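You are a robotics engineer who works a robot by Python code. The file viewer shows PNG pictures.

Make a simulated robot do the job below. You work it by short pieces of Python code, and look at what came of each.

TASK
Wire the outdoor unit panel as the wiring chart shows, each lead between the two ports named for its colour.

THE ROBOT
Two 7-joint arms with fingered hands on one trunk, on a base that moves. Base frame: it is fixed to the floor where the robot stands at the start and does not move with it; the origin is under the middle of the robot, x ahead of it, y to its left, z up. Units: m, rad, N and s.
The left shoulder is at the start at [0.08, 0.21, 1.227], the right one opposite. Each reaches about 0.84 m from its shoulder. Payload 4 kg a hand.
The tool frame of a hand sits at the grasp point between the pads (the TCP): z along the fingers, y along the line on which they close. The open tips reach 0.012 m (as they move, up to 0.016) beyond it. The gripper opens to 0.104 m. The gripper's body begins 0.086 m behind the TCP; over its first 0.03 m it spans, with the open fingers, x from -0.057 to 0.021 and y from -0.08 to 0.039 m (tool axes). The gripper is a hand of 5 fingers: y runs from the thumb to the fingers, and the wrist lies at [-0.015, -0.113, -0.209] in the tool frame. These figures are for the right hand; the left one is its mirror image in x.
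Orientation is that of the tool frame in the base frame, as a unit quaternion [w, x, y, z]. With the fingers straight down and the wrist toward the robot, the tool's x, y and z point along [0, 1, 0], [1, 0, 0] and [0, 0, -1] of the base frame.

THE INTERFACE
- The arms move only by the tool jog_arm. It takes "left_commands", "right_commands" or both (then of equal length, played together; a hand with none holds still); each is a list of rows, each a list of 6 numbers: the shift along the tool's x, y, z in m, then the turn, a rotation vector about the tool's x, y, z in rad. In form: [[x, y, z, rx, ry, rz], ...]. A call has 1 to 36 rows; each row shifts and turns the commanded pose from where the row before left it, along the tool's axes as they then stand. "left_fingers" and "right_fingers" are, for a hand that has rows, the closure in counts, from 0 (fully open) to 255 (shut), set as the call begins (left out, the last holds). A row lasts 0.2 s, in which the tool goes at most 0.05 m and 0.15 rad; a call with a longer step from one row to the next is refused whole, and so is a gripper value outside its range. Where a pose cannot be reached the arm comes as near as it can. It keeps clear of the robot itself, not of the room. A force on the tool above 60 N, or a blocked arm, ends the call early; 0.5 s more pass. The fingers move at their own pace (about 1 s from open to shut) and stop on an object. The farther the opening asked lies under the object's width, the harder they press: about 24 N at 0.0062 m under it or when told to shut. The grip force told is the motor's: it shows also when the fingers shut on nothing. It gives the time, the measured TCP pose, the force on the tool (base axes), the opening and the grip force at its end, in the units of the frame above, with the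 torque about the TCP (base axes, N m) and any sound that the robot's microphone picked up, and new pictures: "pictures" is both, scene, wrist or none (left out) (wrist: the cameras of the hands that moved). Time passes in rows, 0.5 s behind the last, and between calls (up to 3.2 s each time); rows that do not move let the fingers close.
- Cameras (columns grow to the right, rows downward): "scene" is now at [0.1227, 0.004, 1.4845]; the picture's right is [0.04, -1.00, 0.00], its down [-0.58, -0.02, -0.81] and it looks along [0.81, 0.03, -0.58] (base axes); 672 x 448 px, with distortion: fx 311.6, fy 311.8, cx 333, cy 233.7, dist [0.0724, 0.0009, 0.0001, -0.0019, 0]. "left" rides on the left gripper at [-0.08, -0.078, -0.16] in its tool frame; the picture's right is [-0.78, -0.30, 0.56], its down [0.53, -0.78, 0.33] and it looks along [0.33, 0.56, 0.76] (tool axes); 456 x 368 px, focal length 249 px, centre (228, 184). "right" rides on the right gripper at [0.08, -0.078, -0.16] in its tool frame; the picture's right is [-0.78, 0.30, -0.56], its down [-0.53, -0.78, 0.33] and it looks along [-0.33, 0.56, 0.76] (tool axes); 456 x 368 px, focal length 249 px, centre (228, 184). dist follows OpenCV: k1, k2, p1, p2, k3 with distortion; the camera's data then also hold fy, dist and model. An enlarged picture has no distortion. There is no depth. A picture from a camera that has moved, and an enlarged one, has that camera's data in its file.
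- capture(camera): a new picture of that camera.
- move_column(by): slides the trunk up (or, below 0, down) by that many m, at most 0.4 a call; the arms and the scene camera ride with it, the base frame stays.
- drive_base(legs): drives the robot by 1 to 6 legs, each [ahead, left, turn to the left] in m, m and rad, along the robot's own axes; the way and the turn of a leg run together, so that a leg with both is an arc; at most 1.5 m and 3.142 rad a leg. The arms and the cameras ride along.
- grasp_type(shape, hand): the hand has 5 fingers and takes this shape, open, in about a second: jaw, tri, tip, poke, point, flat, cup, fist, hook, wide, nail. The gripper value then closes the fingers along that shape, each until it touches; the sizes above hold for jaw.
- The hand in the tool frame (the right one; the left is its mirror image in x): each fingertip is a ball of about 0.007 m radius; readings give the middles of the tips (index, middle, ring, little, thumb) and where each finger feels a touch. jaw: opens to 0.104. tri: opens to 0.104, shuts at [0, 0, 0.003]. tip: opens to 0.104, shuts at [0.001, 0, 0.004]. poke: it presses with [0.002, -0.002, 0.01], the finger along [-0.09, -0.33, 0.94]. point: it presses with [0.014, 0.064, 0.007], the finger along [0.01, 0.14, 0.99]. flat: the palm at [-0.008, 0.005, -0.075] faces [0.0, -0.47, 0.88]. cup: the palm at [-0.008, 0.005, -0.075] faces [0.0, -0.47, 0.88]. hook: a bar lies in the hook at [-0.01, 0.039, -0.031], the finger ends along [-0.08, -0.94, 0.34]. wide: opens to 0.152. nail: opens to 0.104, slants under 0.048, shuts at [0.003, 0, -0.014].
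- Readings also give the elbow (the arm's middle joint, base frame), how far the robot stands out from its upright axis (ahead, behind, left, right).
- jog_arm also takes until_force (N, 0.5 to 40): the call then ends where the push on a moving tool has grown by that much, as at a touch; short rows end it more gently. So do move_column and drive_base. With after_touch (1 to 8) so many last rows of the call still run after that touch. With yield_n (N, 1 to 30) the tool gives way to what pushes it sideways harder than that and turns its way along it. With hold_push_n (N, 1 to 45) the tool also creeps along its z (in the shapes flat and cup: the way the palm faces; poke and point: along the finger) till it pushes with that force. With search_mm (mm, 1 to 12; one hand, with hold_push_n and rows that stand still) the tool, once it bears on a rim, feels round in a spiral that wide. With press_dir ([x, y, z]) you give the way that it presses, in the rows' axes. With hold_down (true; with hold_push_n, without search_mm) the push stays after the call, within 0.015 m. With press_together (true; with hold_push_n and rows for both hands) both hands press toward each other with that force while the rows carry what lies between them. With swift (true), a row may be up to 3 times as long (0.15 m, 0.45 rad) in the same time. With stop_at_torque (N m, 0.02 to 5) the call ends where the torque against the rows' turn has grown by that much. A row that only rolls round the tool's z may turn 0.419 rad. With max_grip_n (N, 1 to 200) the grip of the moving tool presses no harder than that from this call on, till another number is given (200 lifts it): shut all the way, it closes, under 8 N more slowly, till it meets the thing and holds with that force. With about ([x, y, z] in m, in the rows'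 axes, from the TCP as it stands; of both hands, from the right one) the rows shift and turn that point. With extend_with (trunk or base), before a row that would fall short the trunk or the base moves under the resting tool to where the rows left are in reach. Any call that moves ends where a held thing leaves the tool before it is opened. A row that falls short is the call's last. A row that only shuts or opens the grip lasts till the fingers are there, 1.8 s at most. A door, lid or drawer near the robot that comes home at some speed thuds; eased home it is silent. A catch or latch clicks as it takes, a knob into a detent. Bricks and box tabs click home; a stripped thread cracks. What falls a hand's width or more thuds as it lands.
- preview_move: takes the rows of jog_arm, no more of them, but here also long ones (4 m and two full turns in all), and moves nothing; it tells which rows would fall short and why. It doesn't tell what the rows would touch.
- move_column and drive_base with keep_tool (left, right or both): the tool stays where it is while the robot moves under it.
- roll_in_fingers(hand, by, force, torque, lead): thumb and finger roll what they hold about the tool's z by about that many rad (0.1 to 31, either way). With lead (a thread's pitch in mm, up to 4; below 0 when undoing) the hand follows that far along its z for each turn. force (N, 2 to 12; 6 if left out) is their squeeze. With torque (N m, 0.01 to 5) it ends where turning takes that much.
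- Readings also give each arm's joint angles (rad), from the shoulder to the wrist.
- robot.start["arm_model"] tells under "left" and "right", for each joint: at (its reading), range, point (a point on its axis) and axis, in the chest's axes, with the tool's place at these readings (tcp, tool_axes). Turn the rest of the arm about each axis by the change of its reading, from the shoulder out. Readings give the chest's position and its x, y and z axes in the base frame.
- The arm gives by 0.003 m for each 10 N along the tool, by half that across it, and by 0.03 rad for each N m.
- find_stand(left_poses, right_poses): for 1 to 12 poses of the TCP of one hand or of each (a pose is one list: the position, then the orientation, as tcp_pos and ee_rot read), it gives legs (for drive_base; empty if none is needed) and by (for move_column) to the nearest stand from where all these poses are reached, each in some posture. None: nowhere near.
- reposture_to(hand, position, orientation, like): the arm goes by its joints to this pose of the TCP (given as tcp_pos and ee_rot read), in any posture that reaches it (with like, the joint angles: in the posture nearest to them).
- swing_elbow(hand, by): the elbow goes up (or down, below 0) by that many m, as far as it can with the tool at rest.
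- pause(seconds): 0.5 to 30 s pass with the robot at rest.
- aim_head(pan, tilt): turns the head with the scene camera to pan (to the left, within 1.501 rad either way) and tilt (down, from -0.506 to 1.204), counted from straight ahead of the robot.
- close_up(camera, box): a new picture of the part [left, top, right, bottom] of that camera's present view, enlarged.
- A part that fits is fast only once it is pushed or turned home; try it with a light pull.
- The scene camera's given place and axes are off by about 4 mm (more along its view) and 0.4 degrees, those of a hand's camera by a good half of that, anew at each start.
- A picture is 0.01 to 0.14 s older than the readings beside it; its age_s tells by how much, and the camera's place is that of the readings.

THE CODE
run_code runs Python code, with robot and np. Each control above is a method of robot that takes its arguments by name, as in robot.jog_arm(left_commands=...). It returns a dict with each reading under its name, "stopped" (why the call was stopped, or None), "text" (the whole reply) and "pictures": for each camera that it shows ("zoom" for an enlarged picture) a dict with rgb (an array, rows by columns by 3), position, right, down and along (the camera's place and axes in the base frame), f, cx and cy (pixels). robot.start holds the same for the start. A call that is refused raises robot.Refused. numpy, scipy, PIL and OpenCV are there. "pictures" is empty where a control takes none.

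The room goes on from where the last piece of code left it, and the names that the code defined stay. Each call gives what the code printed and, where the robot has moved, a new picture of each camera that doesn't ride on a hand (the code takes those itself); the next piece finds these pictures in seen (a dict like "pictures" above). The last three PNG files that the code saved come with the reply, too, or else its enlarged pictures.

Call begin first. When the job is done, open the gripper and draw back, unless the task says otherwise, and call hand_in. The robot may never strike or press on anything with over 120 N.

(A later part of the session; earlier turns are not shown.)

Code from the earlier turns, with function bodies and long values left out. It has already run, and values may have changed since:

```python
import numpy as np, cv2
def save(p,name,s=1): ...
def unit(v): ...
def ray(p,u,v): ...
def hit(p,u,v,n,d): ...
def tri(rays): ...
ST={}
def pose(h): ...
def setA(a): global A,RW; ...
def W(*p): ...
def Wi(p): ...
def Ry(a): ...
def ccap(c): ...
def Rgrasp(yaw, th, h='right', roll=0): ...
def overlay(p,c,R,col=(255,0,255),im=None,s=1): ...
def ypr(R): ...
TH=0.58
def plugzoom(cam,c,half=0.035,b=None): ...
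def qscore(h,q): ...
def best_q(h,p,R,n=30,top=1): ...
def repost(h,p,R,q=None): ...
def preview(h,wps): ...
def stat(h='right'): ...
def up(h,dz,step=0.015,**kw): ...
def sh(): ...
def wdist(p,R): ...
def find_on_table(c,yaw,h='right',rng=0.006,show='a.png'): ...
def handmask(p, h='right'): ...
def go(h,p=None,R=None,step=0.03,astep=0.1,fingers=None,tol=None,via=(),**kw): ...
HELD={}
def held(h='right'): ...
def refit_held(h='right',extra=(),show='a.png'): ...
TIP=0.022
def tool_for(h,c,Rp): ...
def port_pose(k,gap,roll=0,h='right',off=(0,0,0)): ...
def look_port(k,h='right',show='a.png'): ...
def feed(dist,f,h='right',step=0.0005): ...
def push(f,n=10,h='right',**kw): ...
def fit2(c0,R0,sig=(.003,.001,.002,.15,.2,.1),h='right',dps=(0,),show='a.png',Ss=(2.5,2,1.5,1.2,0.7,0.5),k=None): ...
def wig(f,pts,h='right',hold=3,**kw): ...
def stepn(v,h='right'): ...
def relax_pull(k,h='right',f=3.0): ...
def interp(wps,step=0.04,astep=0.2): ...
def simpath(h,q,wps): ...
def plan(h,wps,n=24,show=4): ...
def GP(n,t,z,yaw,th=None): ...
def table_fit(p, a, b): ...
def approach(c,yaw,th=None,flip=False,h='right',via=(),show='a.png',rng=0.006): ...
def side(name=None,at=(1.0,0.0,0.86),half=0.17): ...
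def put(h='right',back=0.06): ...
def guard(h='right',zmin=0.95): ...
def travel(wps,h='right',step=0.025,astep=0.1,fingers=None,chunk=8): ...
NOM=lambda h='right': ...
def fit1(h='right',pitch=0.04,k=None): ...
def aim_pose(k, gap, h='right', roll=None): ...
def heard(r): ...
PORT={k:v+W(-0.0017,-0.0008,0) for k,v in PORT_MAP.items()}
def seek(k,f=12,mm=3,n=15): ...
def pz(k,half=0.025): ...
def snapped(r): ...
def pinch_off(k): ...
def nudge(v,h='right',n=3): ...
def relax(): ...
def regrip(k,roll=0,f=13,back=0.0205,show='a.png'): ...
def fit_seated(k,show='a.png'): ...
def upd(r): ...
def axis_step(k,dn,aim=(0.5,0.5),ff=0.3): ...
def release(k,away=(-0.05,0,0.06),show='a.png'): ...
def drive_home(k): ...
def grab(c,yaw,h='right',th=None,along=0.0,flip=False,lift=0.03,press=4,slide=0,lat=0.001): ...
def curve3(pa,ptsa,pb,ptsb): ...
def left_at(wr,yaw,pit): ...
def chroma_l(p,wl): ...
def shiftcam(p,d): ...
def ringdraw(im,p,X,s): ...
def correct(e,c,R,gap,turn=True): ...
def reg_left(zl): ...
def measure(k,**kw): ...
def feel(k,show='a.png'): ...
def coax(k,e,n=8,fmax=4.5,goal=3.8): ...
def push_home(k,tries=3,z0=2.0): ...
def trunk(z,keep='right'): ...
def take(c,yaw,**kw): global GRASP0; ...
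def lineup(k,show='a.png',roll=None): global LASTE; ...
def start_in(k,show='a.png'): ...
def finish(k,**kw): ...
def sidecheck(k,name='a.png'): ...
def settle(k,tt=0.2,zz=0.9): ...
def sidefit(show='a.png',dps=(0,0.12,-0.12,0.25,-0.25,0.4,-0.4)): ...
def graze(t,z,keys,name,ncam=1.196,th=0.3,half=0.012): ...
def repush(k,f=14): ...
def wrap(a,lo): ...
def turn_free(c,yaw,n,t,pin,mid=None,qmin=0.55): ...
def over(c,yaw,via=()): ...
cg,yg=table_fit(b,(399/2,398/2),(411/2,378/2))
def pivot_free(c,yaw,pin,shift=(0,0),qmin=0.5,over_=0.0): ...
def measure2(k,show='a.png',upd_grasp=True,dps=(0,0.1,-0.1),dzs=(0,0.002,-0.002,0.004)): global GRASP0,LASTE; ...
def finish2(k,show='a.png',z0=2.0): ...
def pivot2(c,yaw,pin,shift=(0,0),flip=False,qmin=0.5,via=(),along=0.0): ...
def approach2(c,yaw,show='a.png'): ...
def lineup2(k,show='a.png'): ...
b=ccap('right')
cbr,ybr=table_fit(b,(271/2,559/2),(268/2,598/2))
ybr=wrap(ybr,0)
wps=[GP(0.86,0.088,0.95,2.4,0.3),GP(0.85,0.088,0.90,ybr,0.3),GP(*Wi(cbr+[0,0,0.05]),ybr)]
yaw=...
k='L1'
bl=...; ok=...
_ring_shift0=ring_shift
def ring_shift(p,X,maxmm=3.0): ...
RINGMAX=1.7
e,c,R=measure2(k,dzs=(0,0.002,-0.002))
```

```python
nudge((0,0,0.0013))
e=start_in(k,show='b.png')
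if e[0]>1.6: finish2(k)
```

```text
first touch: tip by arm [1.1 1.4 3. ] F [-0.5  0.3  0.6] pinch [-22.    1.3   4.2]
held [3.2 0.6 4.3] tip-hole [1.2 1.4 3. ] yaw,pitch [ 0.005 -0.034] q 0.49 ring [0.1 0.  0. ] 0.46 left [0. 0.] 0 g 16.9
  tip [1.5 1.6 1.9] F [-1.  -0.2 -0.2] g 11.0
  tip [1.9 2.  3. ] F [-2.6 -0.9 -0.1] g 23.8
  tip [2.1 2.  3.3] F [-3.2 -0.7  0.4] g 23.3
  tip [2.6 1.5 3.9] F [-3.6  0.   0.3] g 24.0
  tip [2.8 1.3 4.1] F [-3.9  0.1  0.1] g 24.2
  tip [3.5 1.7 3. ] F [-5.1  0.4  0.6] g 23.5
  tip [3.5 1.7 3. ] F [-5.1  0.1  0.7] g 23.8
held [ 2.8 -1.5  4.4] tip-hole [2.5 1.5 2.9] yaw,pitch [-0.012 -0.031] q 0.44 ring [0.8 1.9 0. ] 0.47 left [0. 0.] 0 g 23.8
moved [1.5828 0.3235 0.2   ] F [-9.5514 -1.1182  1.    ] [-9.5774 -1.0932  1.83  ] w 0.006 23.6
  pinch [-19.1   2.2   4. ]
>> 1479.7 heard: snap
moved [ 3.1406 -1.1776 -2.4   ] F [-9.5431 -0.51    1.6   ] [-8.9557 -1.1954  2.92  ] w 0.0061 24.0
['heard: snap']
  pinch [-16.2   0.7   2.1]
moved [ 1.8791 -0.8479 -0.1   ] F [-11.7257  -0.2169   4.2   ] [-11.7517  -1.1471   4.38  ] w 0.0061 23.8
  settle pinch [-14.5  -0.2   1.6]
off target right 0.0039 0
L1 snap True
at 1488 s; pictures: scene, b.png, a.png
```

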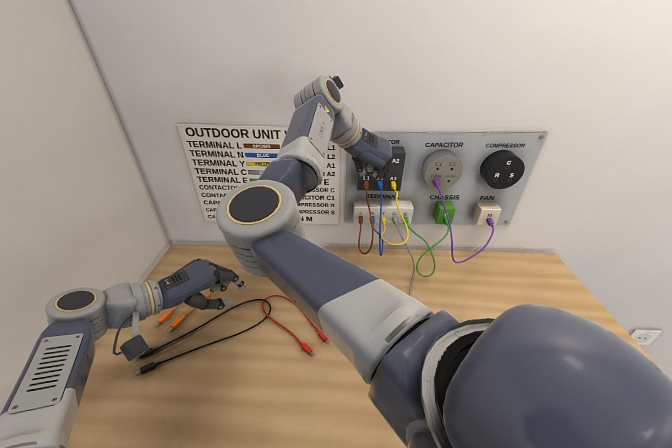

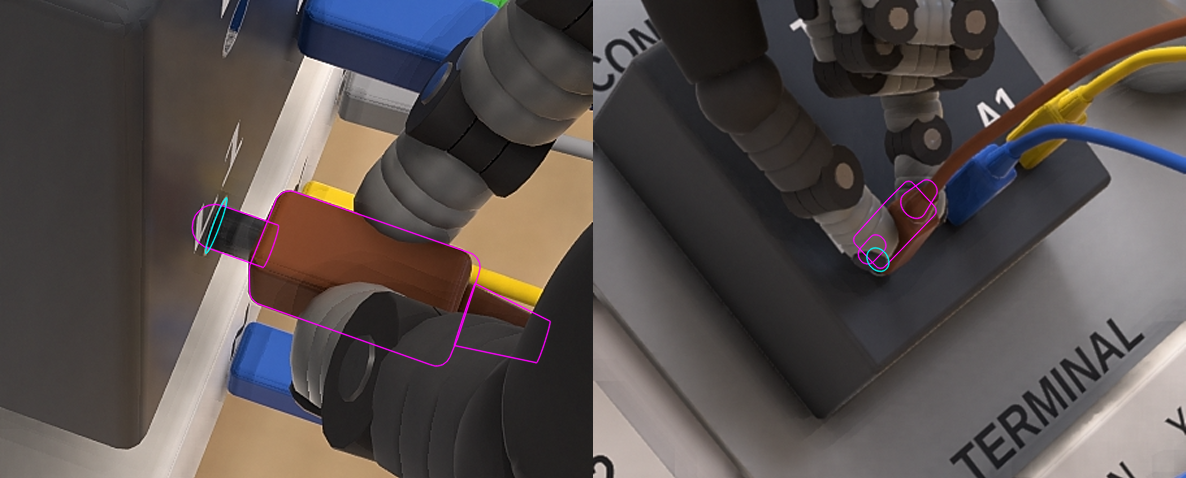

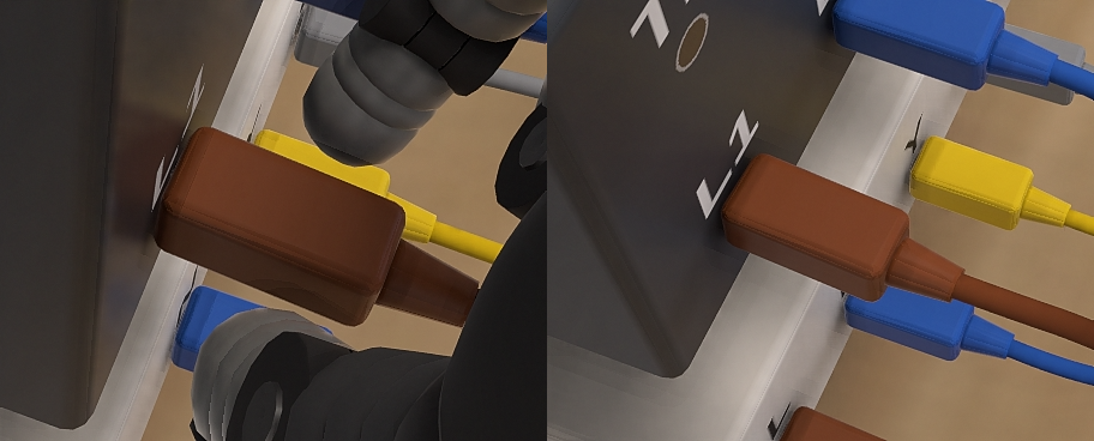

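```python
travel([GP(1.02,0.0,1.15,0),GP(0.92,-0.08,1.05,-0.2)]); trunk(1.16,keep='both')
r=over(cg,yg); stat()
if r: c,yaw,q=r
zl=plugzoom('left',cg,0.04); save(zl,'b.png',1.3)
```

```text
travel: err 0.0033 0.003 lowest elbow 1.167
chest z 1.1642 left z 0.9676
travel: err 0.001 0.01 lowest elbow 1.0757
off target right 0.0033 0.008
fit [ 0.912  -0.1368  0.8272] yaw -1.014 q 0.94
fit [ 0.9134 -0.137   0.8272] yaw -1.012 q 0.73
tcp [ 0.9143 -0.1345  0.8463] q [-0.1   1.16  1.58  1.34 -2.01 -1.42  2.4 ] elbow [0.684 0.189 1.041] w 0.0216 F 0.0 t 1497.3
at 1497 s; pictures: scene, a.png, b.png
```

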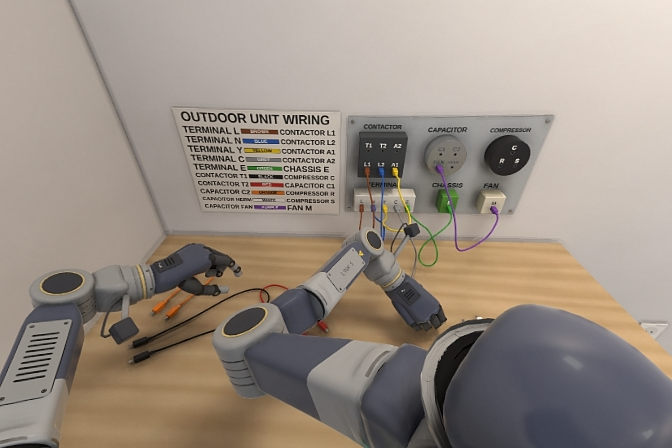

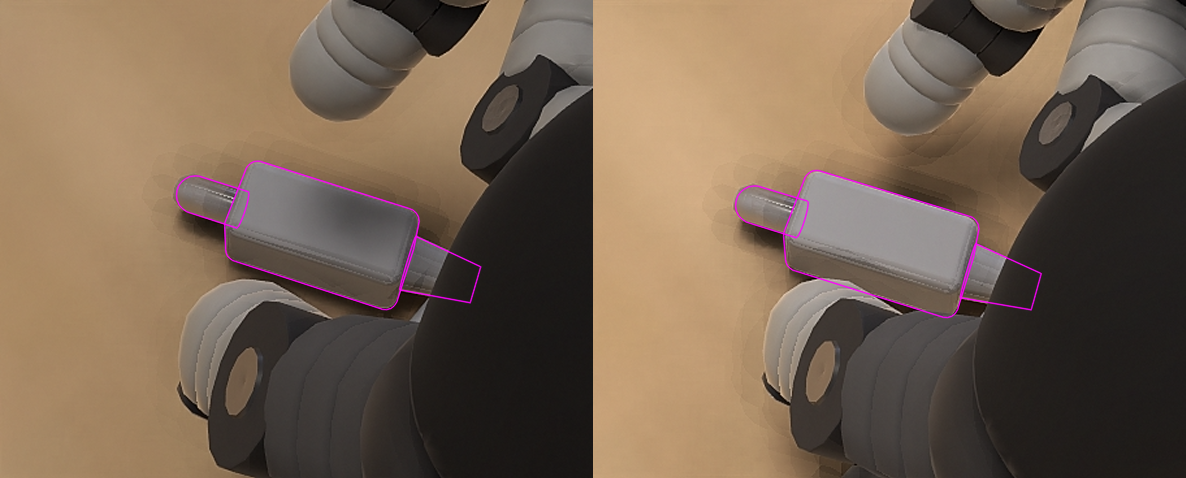

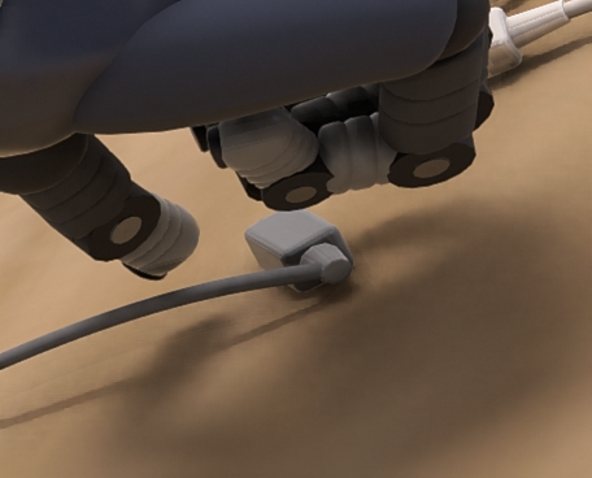

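```python
k='A2'
ok=take(c,yaw,lift=0.02,slide=0.006)
if ok:
    a=plugzoom('right',held('right')[0],0.04)['rgb']
    ok=travel([GP(0.95,-0.15,0.92,-0.6),GP(0.99,-0.14,1.03,-0.1)],step=0.012,astep=0.07)
    r=upd(robot.move_column(by=0.06))
    ok=ok and travel([GP(1.07,-0.09,1.15,0)],step=0.012,astep=0.07)
    save(np.concatenate([a,plugzoom('right',held('right')[0],0.04)['rgb']],1),'c.png')
    ok=ok and travel([aim_pose(k,0.04)],step=0.012,astep=0.07); stat()
    if ok: e=lineup2(k)
    bl=ccap('left'); save(bl,'b.png',1.5)
```

```text
touch at [ 0.9112 -0.1324  0.8322] aim [ 0.9099 -0.1333  0.833 ]
z 0.8314 w 0.0029 in hand [ 0.0015 -0.0022  0.0061] Fz 3.0
travel: err 0.0022 0.007 lowest elbow 1.0682
travel: err 0.0031 0.007 lowest elbow 1.2273
travel: err 0.003 0.006 lowest elbow 1.2196
tcp [ 1.1403 -0.0608  1.1241] q [ 0.08  1.57  1.29  1.08 -1.9  -1.11  1.46] elbow [0.739 0.17  1.22 ] w 0.0042 F 10.9 t 1520.3
held [ 0.7 -1.4  6.3] tip-hole [-14.7  -0.3  -0.1] ypr [ 0.101 -0.016 -0.054] q 0.35 left reg [-1.3 -4.6] 5
held [ 0.7 -1.4  6.3] tip-hole [-14.7  -0.3  -0.1] ypr [ 0.1   -0.018 -0.054] q 0.35 left reg [-1.3 -4.6] 5
held [ 0.7 -1.4  6.3] tip-hole [-14.7  -0.3  -0.1] ypr [ 0.1   -0.018 -0.056] q 0.35 left reg [-1.3 -4.6] 5
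held [ 0.2 -1.4  5.4] tip-hole [-4.5 -0.6 -0.3] ypr [ 0.003  0.008 -0.08 ] q 0.32 left reg [-1.2 -4.6] 4
held [ 0.1 -1.4  5.2] tip-hole [-4.8 -0.2  0.7] ypr [ 0.022  0.052 -0.078] q 0.32 left reg [-1.2 -4.6] 4
held [ 0.1 -1.5  5.2] tip-hole [-4.8 -0.1  0.8] ypr [ 0.023  0.055 -0.08 ] q 0.32 left reg [-1.2 -4.6] 4
pinch [-27.    2.1   0.7]
at 1523 s; pictures: scene, c.png, a.png, b.png
```

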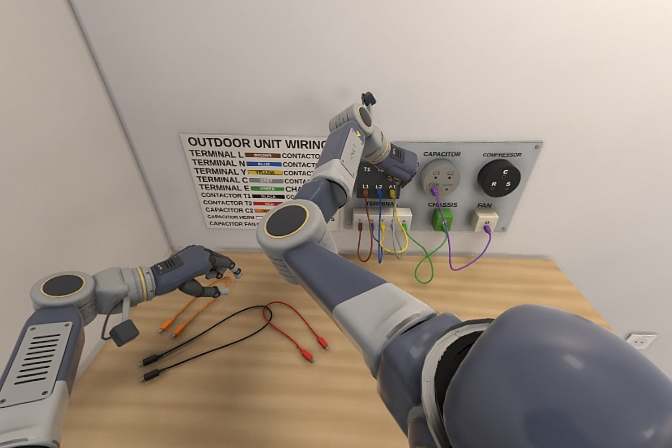

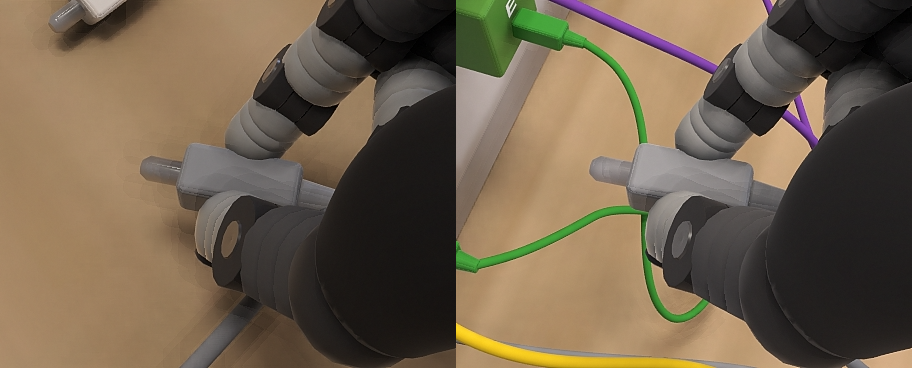

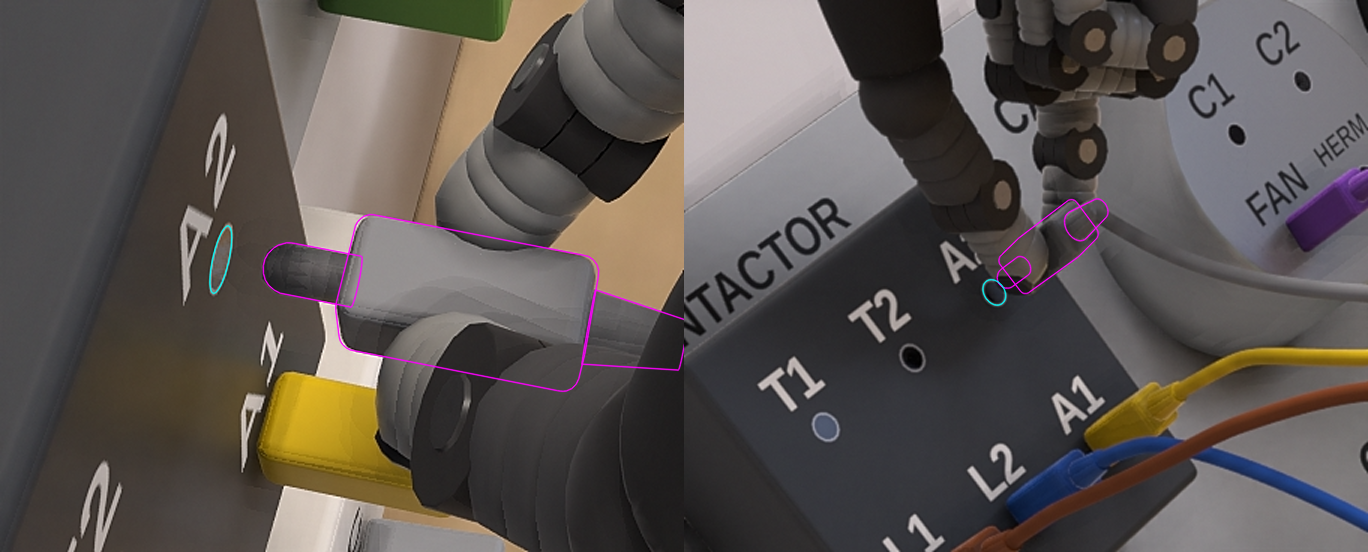

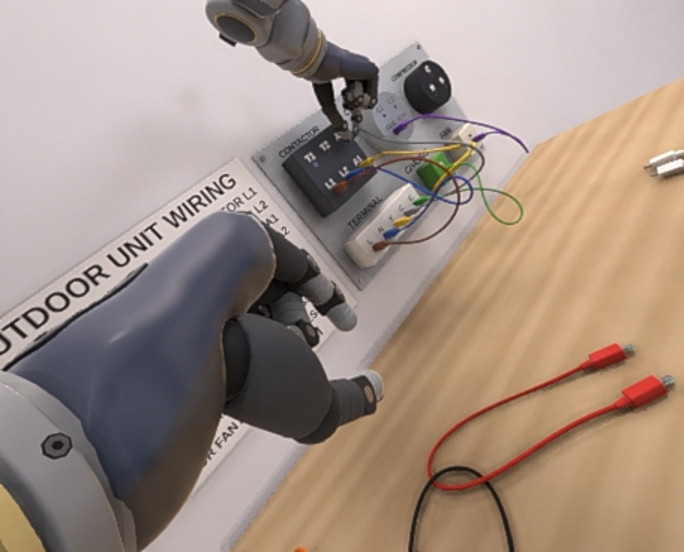

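```python
nudge((0,0,0.0005))
e=start_in(k,show='b.png')
if e[0]>1.6: finish2(k)
```

```text
first touch: tip by arm [ 1.5 -1.5  2.6] F [-0.6  0.1 -0.1] pinch [-20.1  -0.4   2.4]
held [ 0.7 -2.   5.6] tip-hole [2.2 1.2 2.6] yaw,pitch [0.081 0.05 ] q 0.45 ring [0.4 0.3 0. ] 0.47 left [-1.2 -4.6] 4 g 18.4
  tip [1.6 1.3 2.1] F [-1.9  0.1  0.2] g 13.4
  tip [ 3.6 -0.5  1.4] F [-1.5  1.3 -0. ] g 10.7
  tip [ 3.9 -0.2  1.3] F [-2.5  1.2  0.5] g 24.3
  tip [4.  0.7 2.6] F [-3.5  0.2 -0.1] g 24.2
held [-0.9 -1.1  4.5] tip-hole [3.1 1.2 2.5] yaw,pitch [0.072 0.052] q 0.42 ring [-0.4  0.3  0. ] 0.46 left [-1.4 -4.5] 4 g 24.2
moved [4.1141 0.2723 0.7   ] F [-9.9618 -2.2635  2.3   ] [-9.8854 -1.7285  1.19  ] w 0.0015 24.3
  pinch [-14.9   0.1   3.2]
moved [ 1.3839  2.5952 -0.9   ] F [-9.9262 -2.0666  1.3   ] [-9.8783 -2.5326  1.79  ] w 0.0015 23.7
  pinch [-13.1   3.    2.4]
>> 1539.0 heard: snap
moved [ 1.7357 -0.5171 -0.6   ] F [-11.3489  -1.5045   5.6   ] [-11.3802  -0.5538   4.07  ] w 0.0019 24.3
['heard: snap']
  pinch [-11.3   2.5   1.8]
moved [ 0.1078 -0.5276 -1.1   ] F [-11.9948   0.5431   5.1   ] [-13.4426   1.1911   5.18  ] w 0.0019 24.3
  settle pinch [-11.3   1.8   0.3]
A2 snap True
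at 1548 s; pictures: scene, b.png, a.png
```

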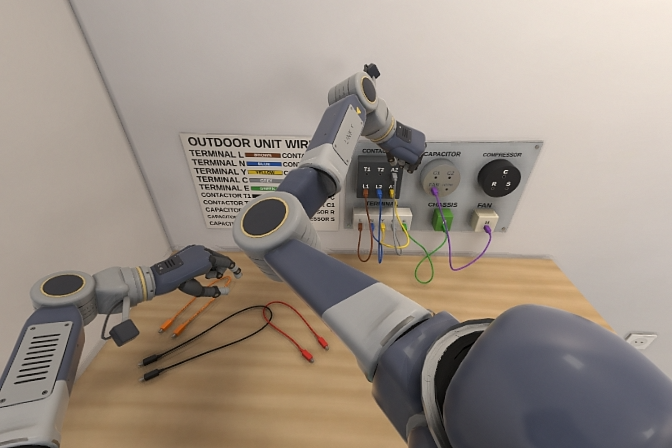

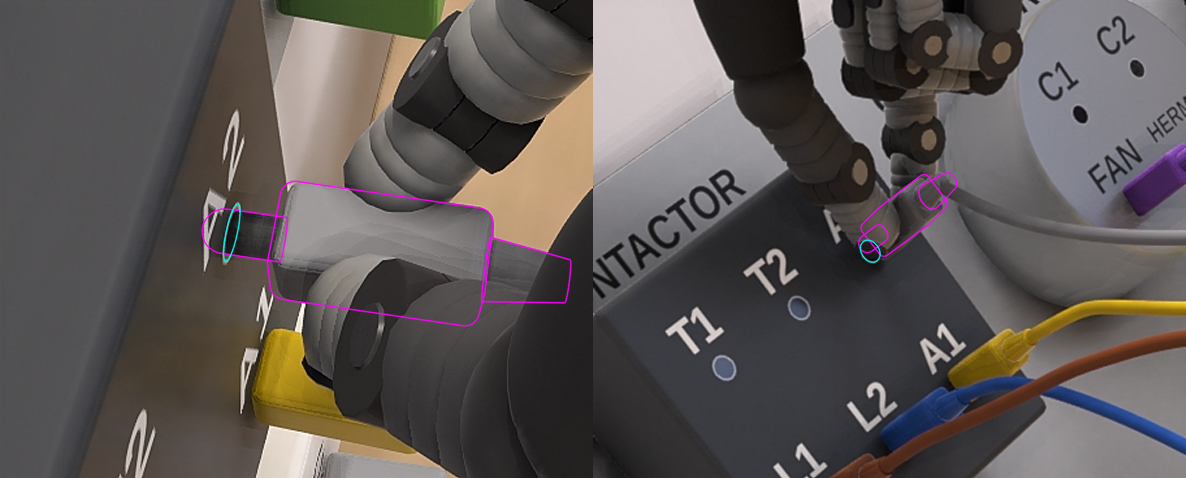

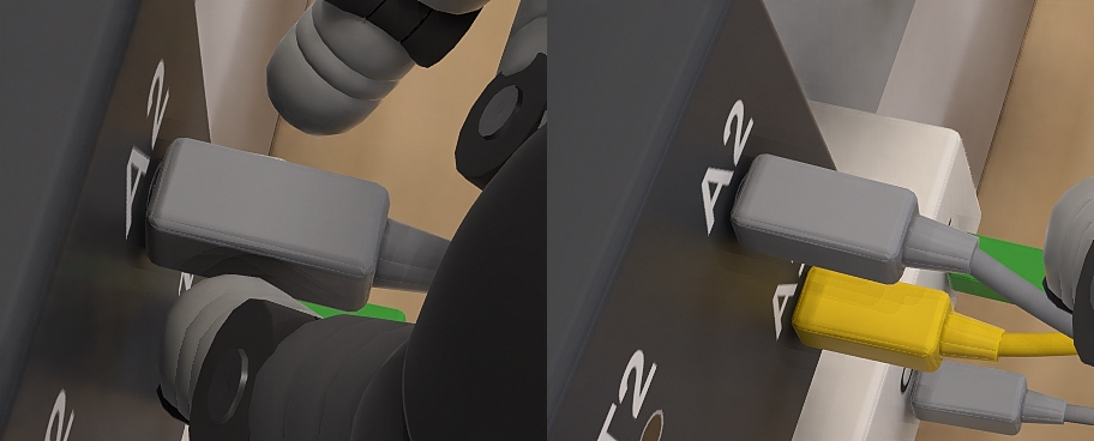

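```python
def settle(k,tt=None,zz=None):
    for it in range(2):
        F=Wi(ST['right_wrist_force']); d=np.clip(F[1:]*0.55,-2.2,2.2)
        wig(13,[tuple(d*s) for s in (0.25,0.5,0.75,1)]+[tuple(d+0.7*np.array([np.cos(a_),np.sin(a_)])) for a_ in np.arange(0,6.2,1.05)]*(it==1)+[tuple(d)],hold=2)
    print('  settle pinch',pinch_off(k).round(1))
a=repush('A2'); b=plugzoom('right',PORT[k]+W(-0.012,0,0),0.035)['rgb']; save(np.concatenate([a,b],1),'a.png',1.2)
```

```text
A2 pinch off [-19.8   0.3  -0.5]
moved [ 2.6035 -0.7757  1.2   ] F [-14.7218  -0.4881   0.2   ] [-13.5473  -1.5236   0.58  ] w 0.0049 24.0
[-18.2  -1.1   0.7]
moved [-0.6104  2.2444  0.    ] F [-13.5943  -0.9968   1.3   ] [-14.5814  -0.4423   0.69  ] w 0.0039 24.0
[-17.9   0.5   0.9]
at 1566 s; pictures: scene, a.png
```

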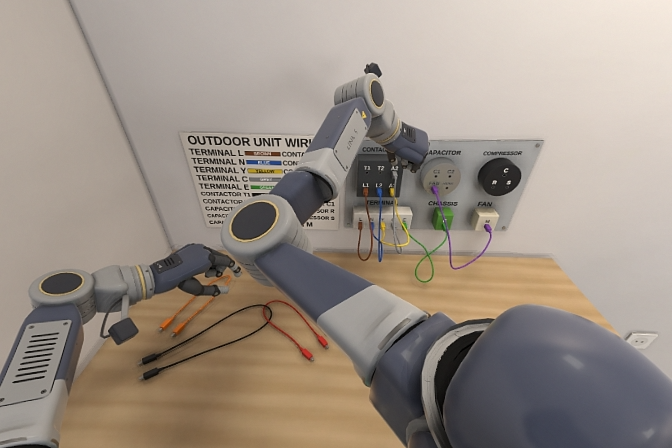

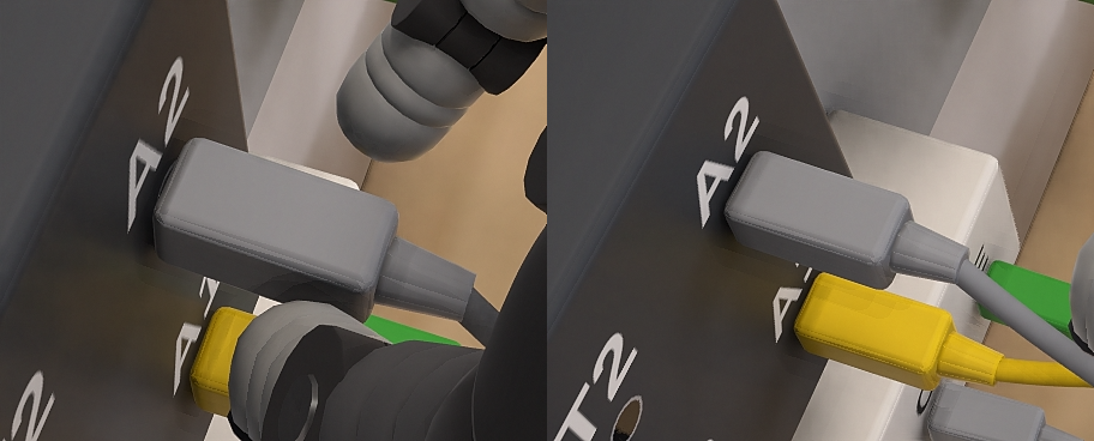

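```python
for kk in ('HERM','S','R','cC','C1','C2','T1','T2'):
    R_=Rgrasp(0,TH); print(kk,round(wdist(PORT[kk]+W(-0.012,0,0),R_),3),end='; ')
travel([GP(1.02,-0.1,1.17,0),GP(0.92,-0.2,1.03,0.3)]); trunk(1.19,keep='both'); stat()
b=ccap('right'); save(b,'a.png',2)
```

```text
HERM 0.543; S 0.581; R 0.569; cC 0.577; C1 0.543; C2 0.546; T1 0.567; T2 0.558; travel: err 0.0017 0.004 lowest elbow 1.1859
chest z 1.1878 left z 1.0268
tcp [ 0.9185 -0.1999  1.03  ] q [ 0.09  1.53  1.51  2.14 -0.91 -1.09 -0.12] elbow [0.744 0.171 1.176] w 0.0211 F 0.1 t 1570.8
at 1571 s; pictures: scene, a.png
```

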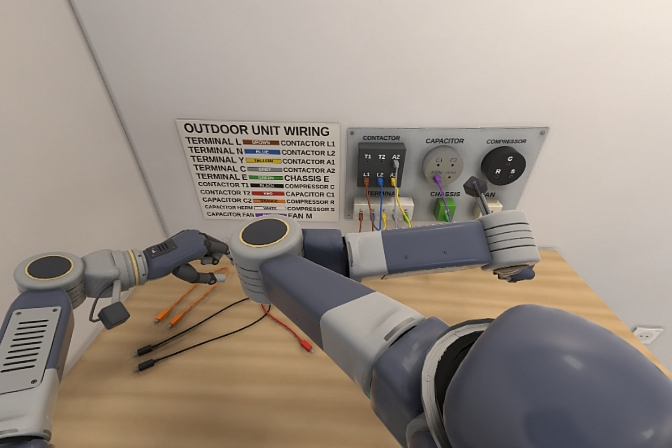

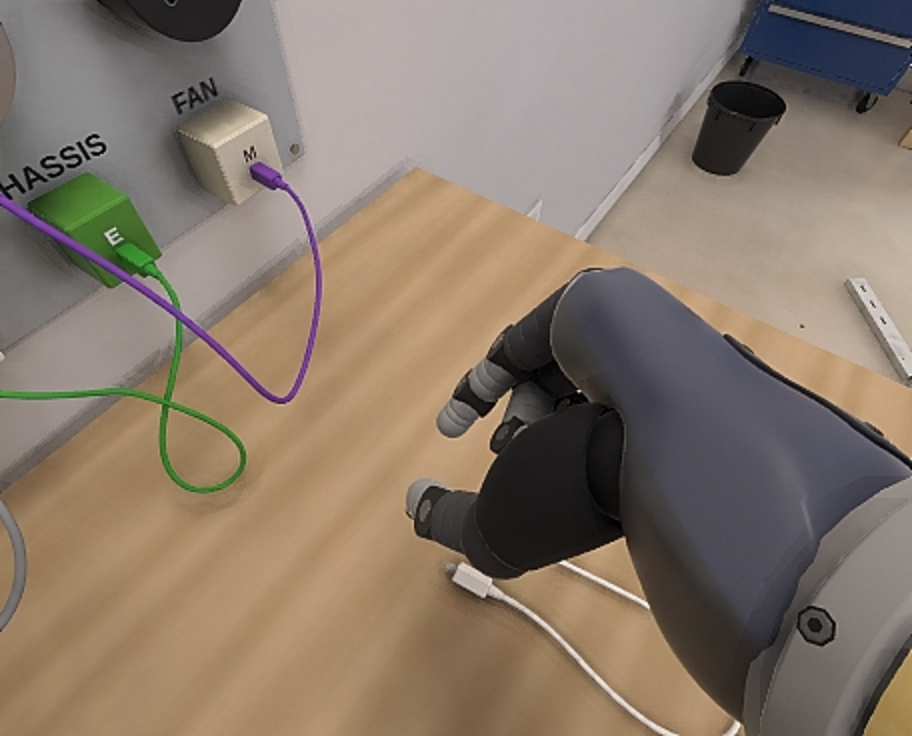

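```python
cw_,yw_=table_fit(b,(472/2,579/2),(445/2,567/2))
r=over(cw_,yw_); stat()
if r: c,yaw,q=r
```

```text
[ 0.8991 -0.2125  0.8272] 0.18
travel: err 0.0012 0.003 lowest elbow 1.1066
fit [ 0.899  -0.2108  0.8272] yaw 0.082 q 0.48
fit [ 0.8978 -0.2118  0.8272] yaw 0.081 q 0.55
tcp [ 0.8961 -0.2085  0.8477] q [-0.06  1.16  2.06  1.97 -0.4  -0.63  0.02] elbow [0.697 0.181 1.075] w 0.0251 F 0.0 t 1575.0
at 1575 s; pictures: scene, a.png
```

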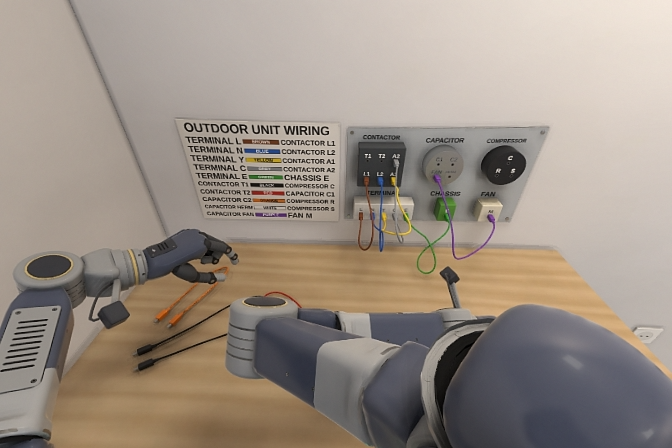

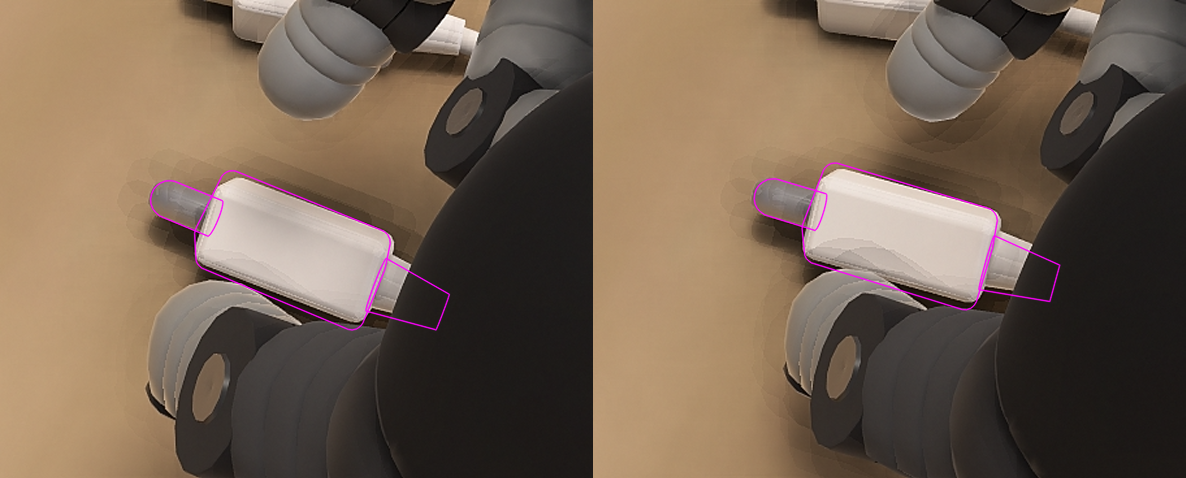

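```python
k='HERM'
ok=take(c,yaw+0.03,lift=0.03)
if ok:
    a=plugzoom('right',held('right')[0],0.03)['rgb']
    ok=travel([GP(0.92,-0.19,0.95,0.1),GP(0.98,-0.19,1.07,0.0),GP(1.05,-0.20,1.12,0.0)],step=0.014,astep=0.07); stat()
    save(np.concatenate([a,plugzoom('right',held('right')[0],0.03)['rgb'],plugzoom('left',held('right')[0],0.04)['rgb']],1),'a.png')
    bl=ccap('left'); save(bl,'b.png',1.5)
```

```text
touch at [ 0.895  -0.2137  0.8315] aim [ 0.8929 -0.2133  0.833 ]
z 0.8308 w 0.0072 in hand [ 0.0027 -0.001   0.0061] Fz 3.6
travel: err 0.0012 0.002 lowest elbow 1.1809
tcp [ 1.0497 -0.2009  1.1192] q [ 0.13  1.8   1.46  1.51 -1.84 -0.86  0.89] elbow [0.747 0.153 1.257] w 0.006 F 11.2 t 1590.8
at 1591 s; pictures: scene, a.png, b.png
```

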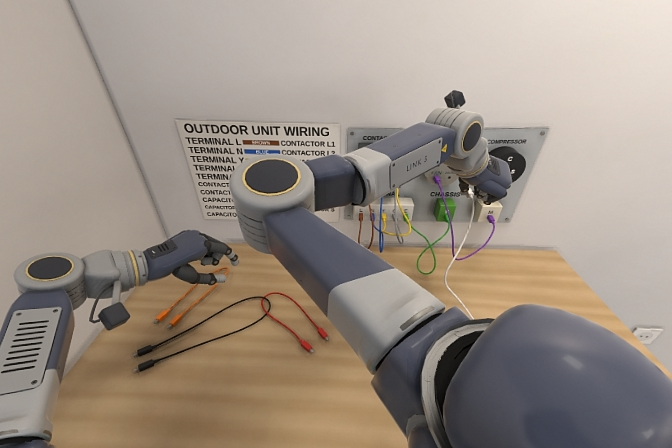

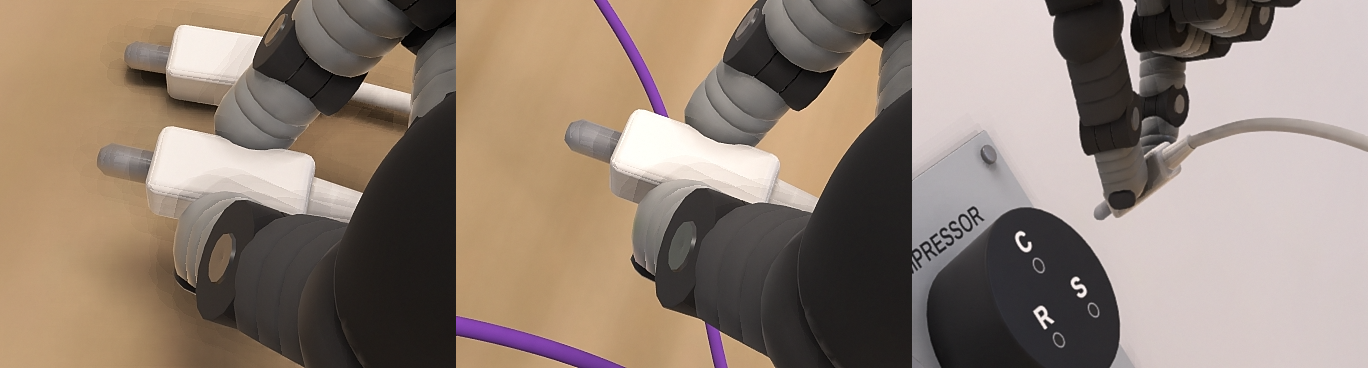

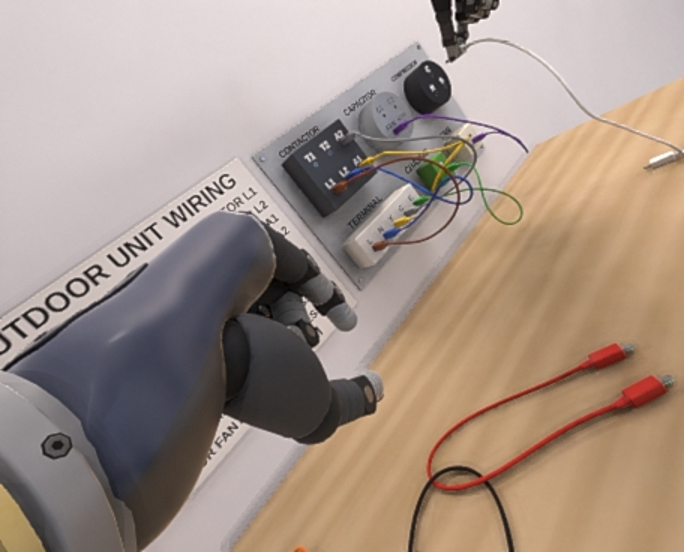

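```python
ok=travel([GP(1.12,-0.21,1.115,0),aim_pose(k,0.03)],step=0.012,astep=0.07); stat()
if ok: e=lineup2(k)
bl=ccap('left'); save(bl,'b.png',1.5)
```

```text
travel: err 0.002 0.005 lowest elbow 1.2163
tcp [ 1.1465 -0.2089  1.0834] q [ 0.37  1.69  1.49  1.06 -1.9  -0.89  1.2 ] elbow [0.79  0.101 1.216] w 0.006 F 11.1 t 1595.2
held [ 2.5 -1.4  6.9] tip-hole [-13.6  -2.3   0.5] ypr [ 0.011  0.071 -0.006] q 0.37 left reg [-1.2 -5.1] 3
held [ 2.1 -1.   7.5] tip-hole [-13.7  -2.2   0.7] ypr [0.03  0.113 0.007] q 0.37 left reg [-1.2 -5.1] 3
held [ 2.1 -1.   7.5] tip-hole [-13.7  -2.2   0.7] ypr [0.03  0.114 0.006] q 0.37 left reg [-1.2 -5.1] 3
held [ 0.9 -0.2  8.5] tip-hole [-3.1 -0.3 -0.9] ypr [-0.002  0.008  0.019] q 0.35 left reg [-1.2 -5.1] 4
held [ 1.3 -0.5  7.7] tip-hole [-3.5  1.8  3.9] ypr [ 0.079  0.187 -0.034] q 0.35 left reg [-1.2 -5.1] 4
held [ 1.4 -0.5  7.7] tip-hole [-3.5  1.8  4. ] ypr [ 0.081  0.192 -0.033] q 0.36 left reg [-1.2 -5.1] 4
off target right 0.003 0.005
held [2.1 0.5 9. ] tip-hole [-1.6  0.6 -1.8] ypr [-0.037 -0.044 -0.015] q 0.33 left reg [-1.2 -5.5] 3
held [2.1 0.5 9.1] tip-hole [-1.6  0.6 -1.8] ypr [-0.036 -0.043 -0.009] q 0.34 left reg [-1.2 -5.5] 3
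held [2.1 0.6 9.1] tip-hole [-1.6  0.8 -1.4] ypr [-0.027 -0.022 -0.005] q 0.34 left reg [-1.2 -5.5] 3
held [0.8 3.1 9.9] tip-hole [-5.4 -0.9 -0.2] ypr [-0.019 -0.009  0.011] q 0.36 left reg [-1.2 -5.3] 3
held [0.9 3.  9.7] tip-hole [-5.4 -0.7  0.2] ypr [-0.013  0.002  0.012] q 0.36 left reg [-1.2 -5.3] 3
held [0.9 3.  9.8] tip-hole [-5.4 -0.7  0.2] ypr [-0.015 -0.001  0.014] q 0.37 left reg [-1.2 -5.3] 3
pinch [-27.6   4.1   5.4]
at 1603 s; pictures: scene, a.png, b.png
```

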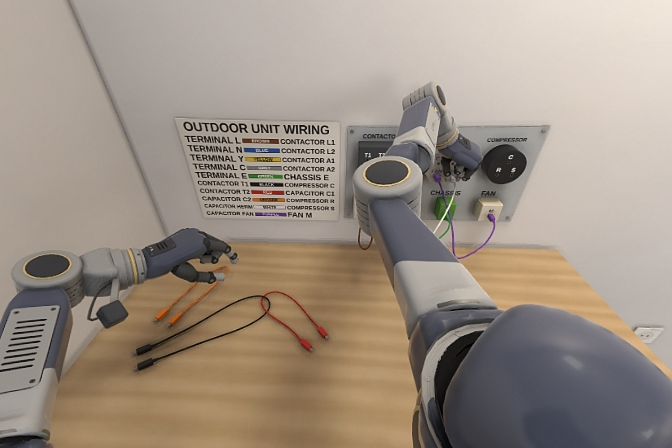

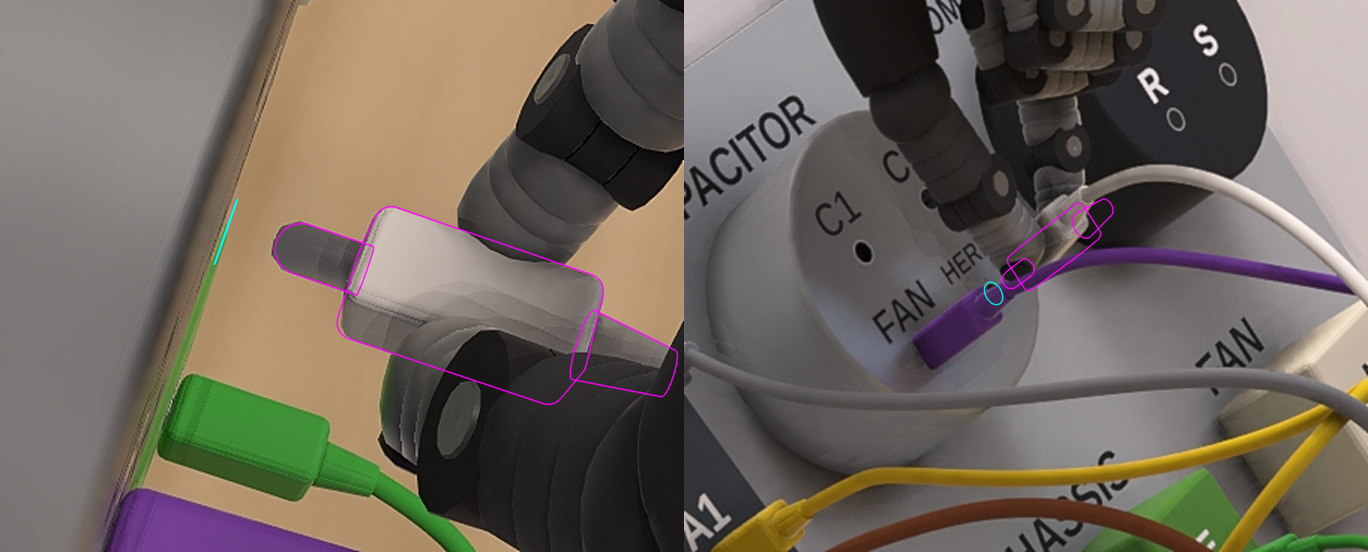

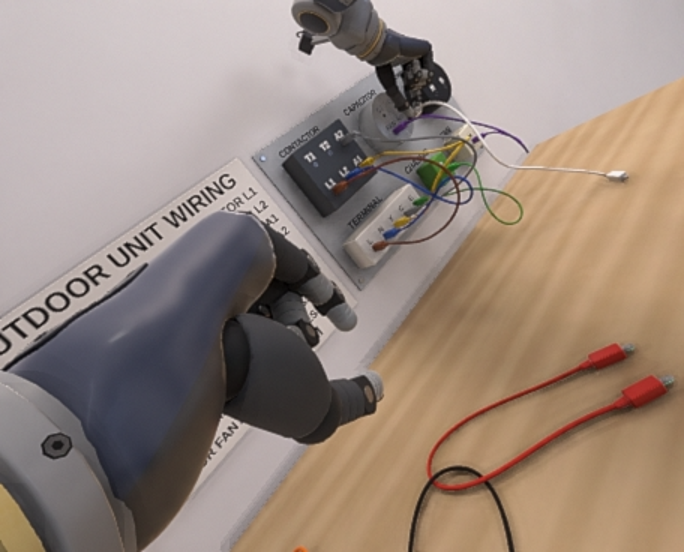

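```python
GRASP0=HELD['right']=(np.array([0.0027,-0.001,0.0061]),Rgrasp(0,TH).T@RW)
p,R=pose('right'); go('right',p+W(-0.03,0,0.015),step=0.01)
travel([GP(1.12,-0.207,1.105,0.45)],step=0.012,astep=0.07)
def sideview(show='a.png',half=0.025):
    c0,R0=held('right'); z=plugzoom('right',c0,0.03); zw=plugzoom('left',c0,0.03); 
    zr=plugzoom('left',W(1.208,Wi(c0)[1]-0.06,1.1),0.06); dl,nl=reg_left(zr); print('reg',dl,nl,'-> mm',dl/zr['f']*np.linalg.norm(c0-zr['position'])*1000)
    zl=plugzoom('left',c0,half); zl=shiftcam(zl,dl*zl['f']/zr['f'])
    save(np.concatenate([overlay(z,c0,R0,s=1.5),overlay(zl,c0,R0,s=1.5)],1),show); save(zl,'b.png',2)
    return z,zl
z,zl=sideview()
```

```text
off target right 0.0031 0
travel: err 0.0036 0.008 lowest elbow 1.2848
reg [-1.1449 -5.122 ] 4 -> mm [-0.5388 -2.4103]
at 1608 s; pictures: scene, a.png, b.png
```

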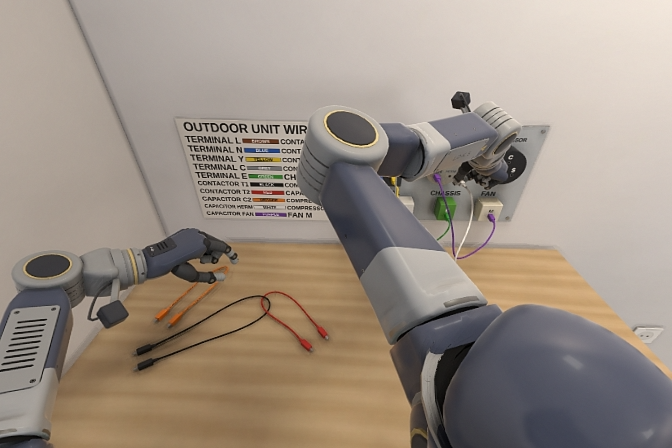

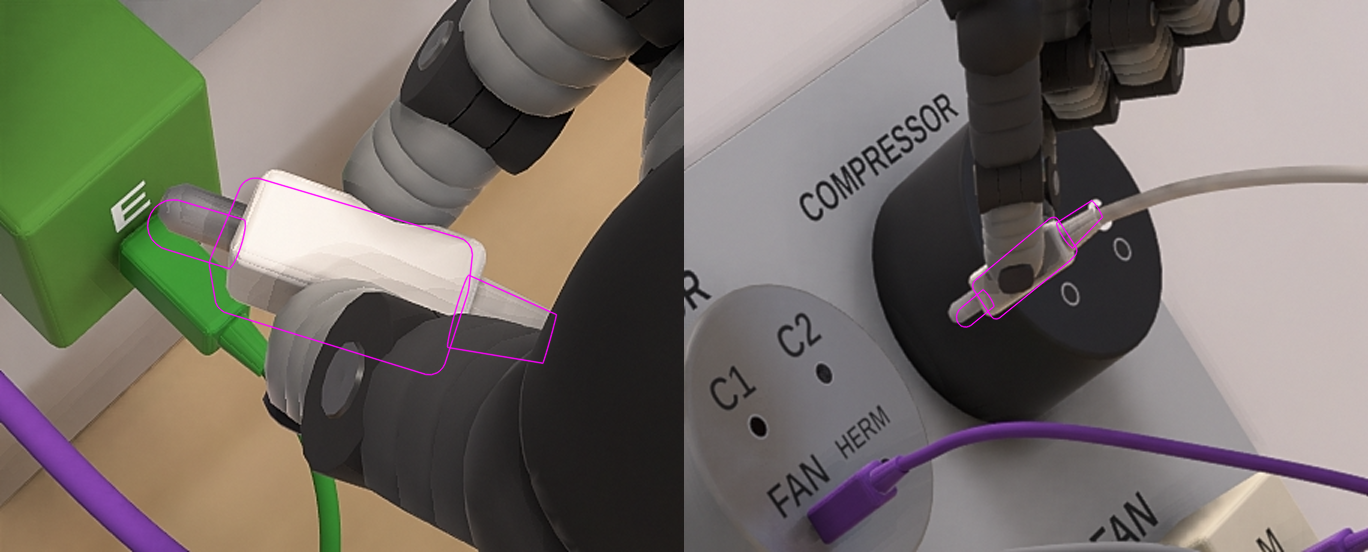

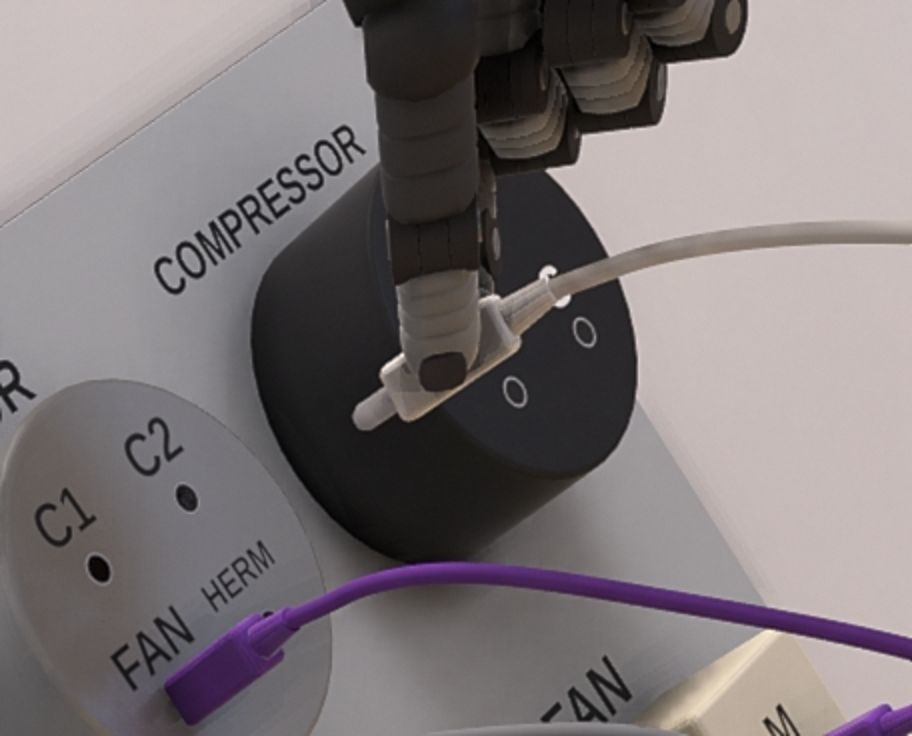

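```python
def set_grasp(z,zl,tipR,tipL,bootL,rearR=None):
    global GRASP0
    tp,tR=pose('right'); c0,R0=held('right')
    T,err=tri([ray(z,*tipR),ray(zl,*tipL)]); nrm=R0[:,1]; B=hit(zl,*bootL,nrm,nrm@T); d=unit(T-B); pit=np.arcsin(d[2])
    print('tip shift',((Wi(T)-Wi(c0+R0[:,0]*TIP))*1000).round(1),np.round(err,4),'len',np.linalg.norm(T-B).round(4),'pitch',pit.round(3),'was',ypr(R0).round(3))
    Rn=R0@Ry(ypr(R0)[1]-pit); cn=T-Rn[:,0]*TIP; GRASP0=HELD['right']=(tR.T@(cn-tp),tR.T@Rn); print('held',(GRASP0[0]*1000).round(1))
set_grasp(z,zl,(159/1.5,198/1.5),(355/2,423/2),(553/2,291/2))
travel([GP(1.13,-0.207,1.105,0),aim_pose(k,0.03)],step=0.012,astep=0.07)
e=lineup(k,show='b.png'); sidecheck(k); print(pinch_off(k))
```

```text
tip shift [ 0.8 -1.1  2.4] [0.001 0.001] len 0.0445 pitch 0.098 was [ 0.445 -0.006  0.003]
held [3.1 0.3 6.2]
travel: err 0.0032 0.003 lowest elbow 1.2208
held [ 1.9 -2.   5.6] tip-hole [-11.8  -2.3   0.4] yaw,pitch [-0.08   0.003] q 0.49 ring [-0.1  1.6  0. ] 0.5 left [-1.3 -5.1] 4 g 10.7
held [-0.1 -1.5  4.5] tip-hole [-4.   2.8  0.9] yaw,pitch [ 0.089 -0.006] q 0.48 ring [-0.7  0.8  0. ] 0.43 left [-1.2 -5.2] 4 g 11.1
held [ 2.2 -1.2  5.7] tip-hole [-3.7  0.4 -0.6] yaw,pitch [0.003 0.   ] q 0.49 ring [0.8 0.9 0. ] 0.4 left [-1.1 -5.6] 4 g 10.5
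[-27.0182   0.8765   0.4805]
at 1615 s; pictures: scene, b.png, a.png
```

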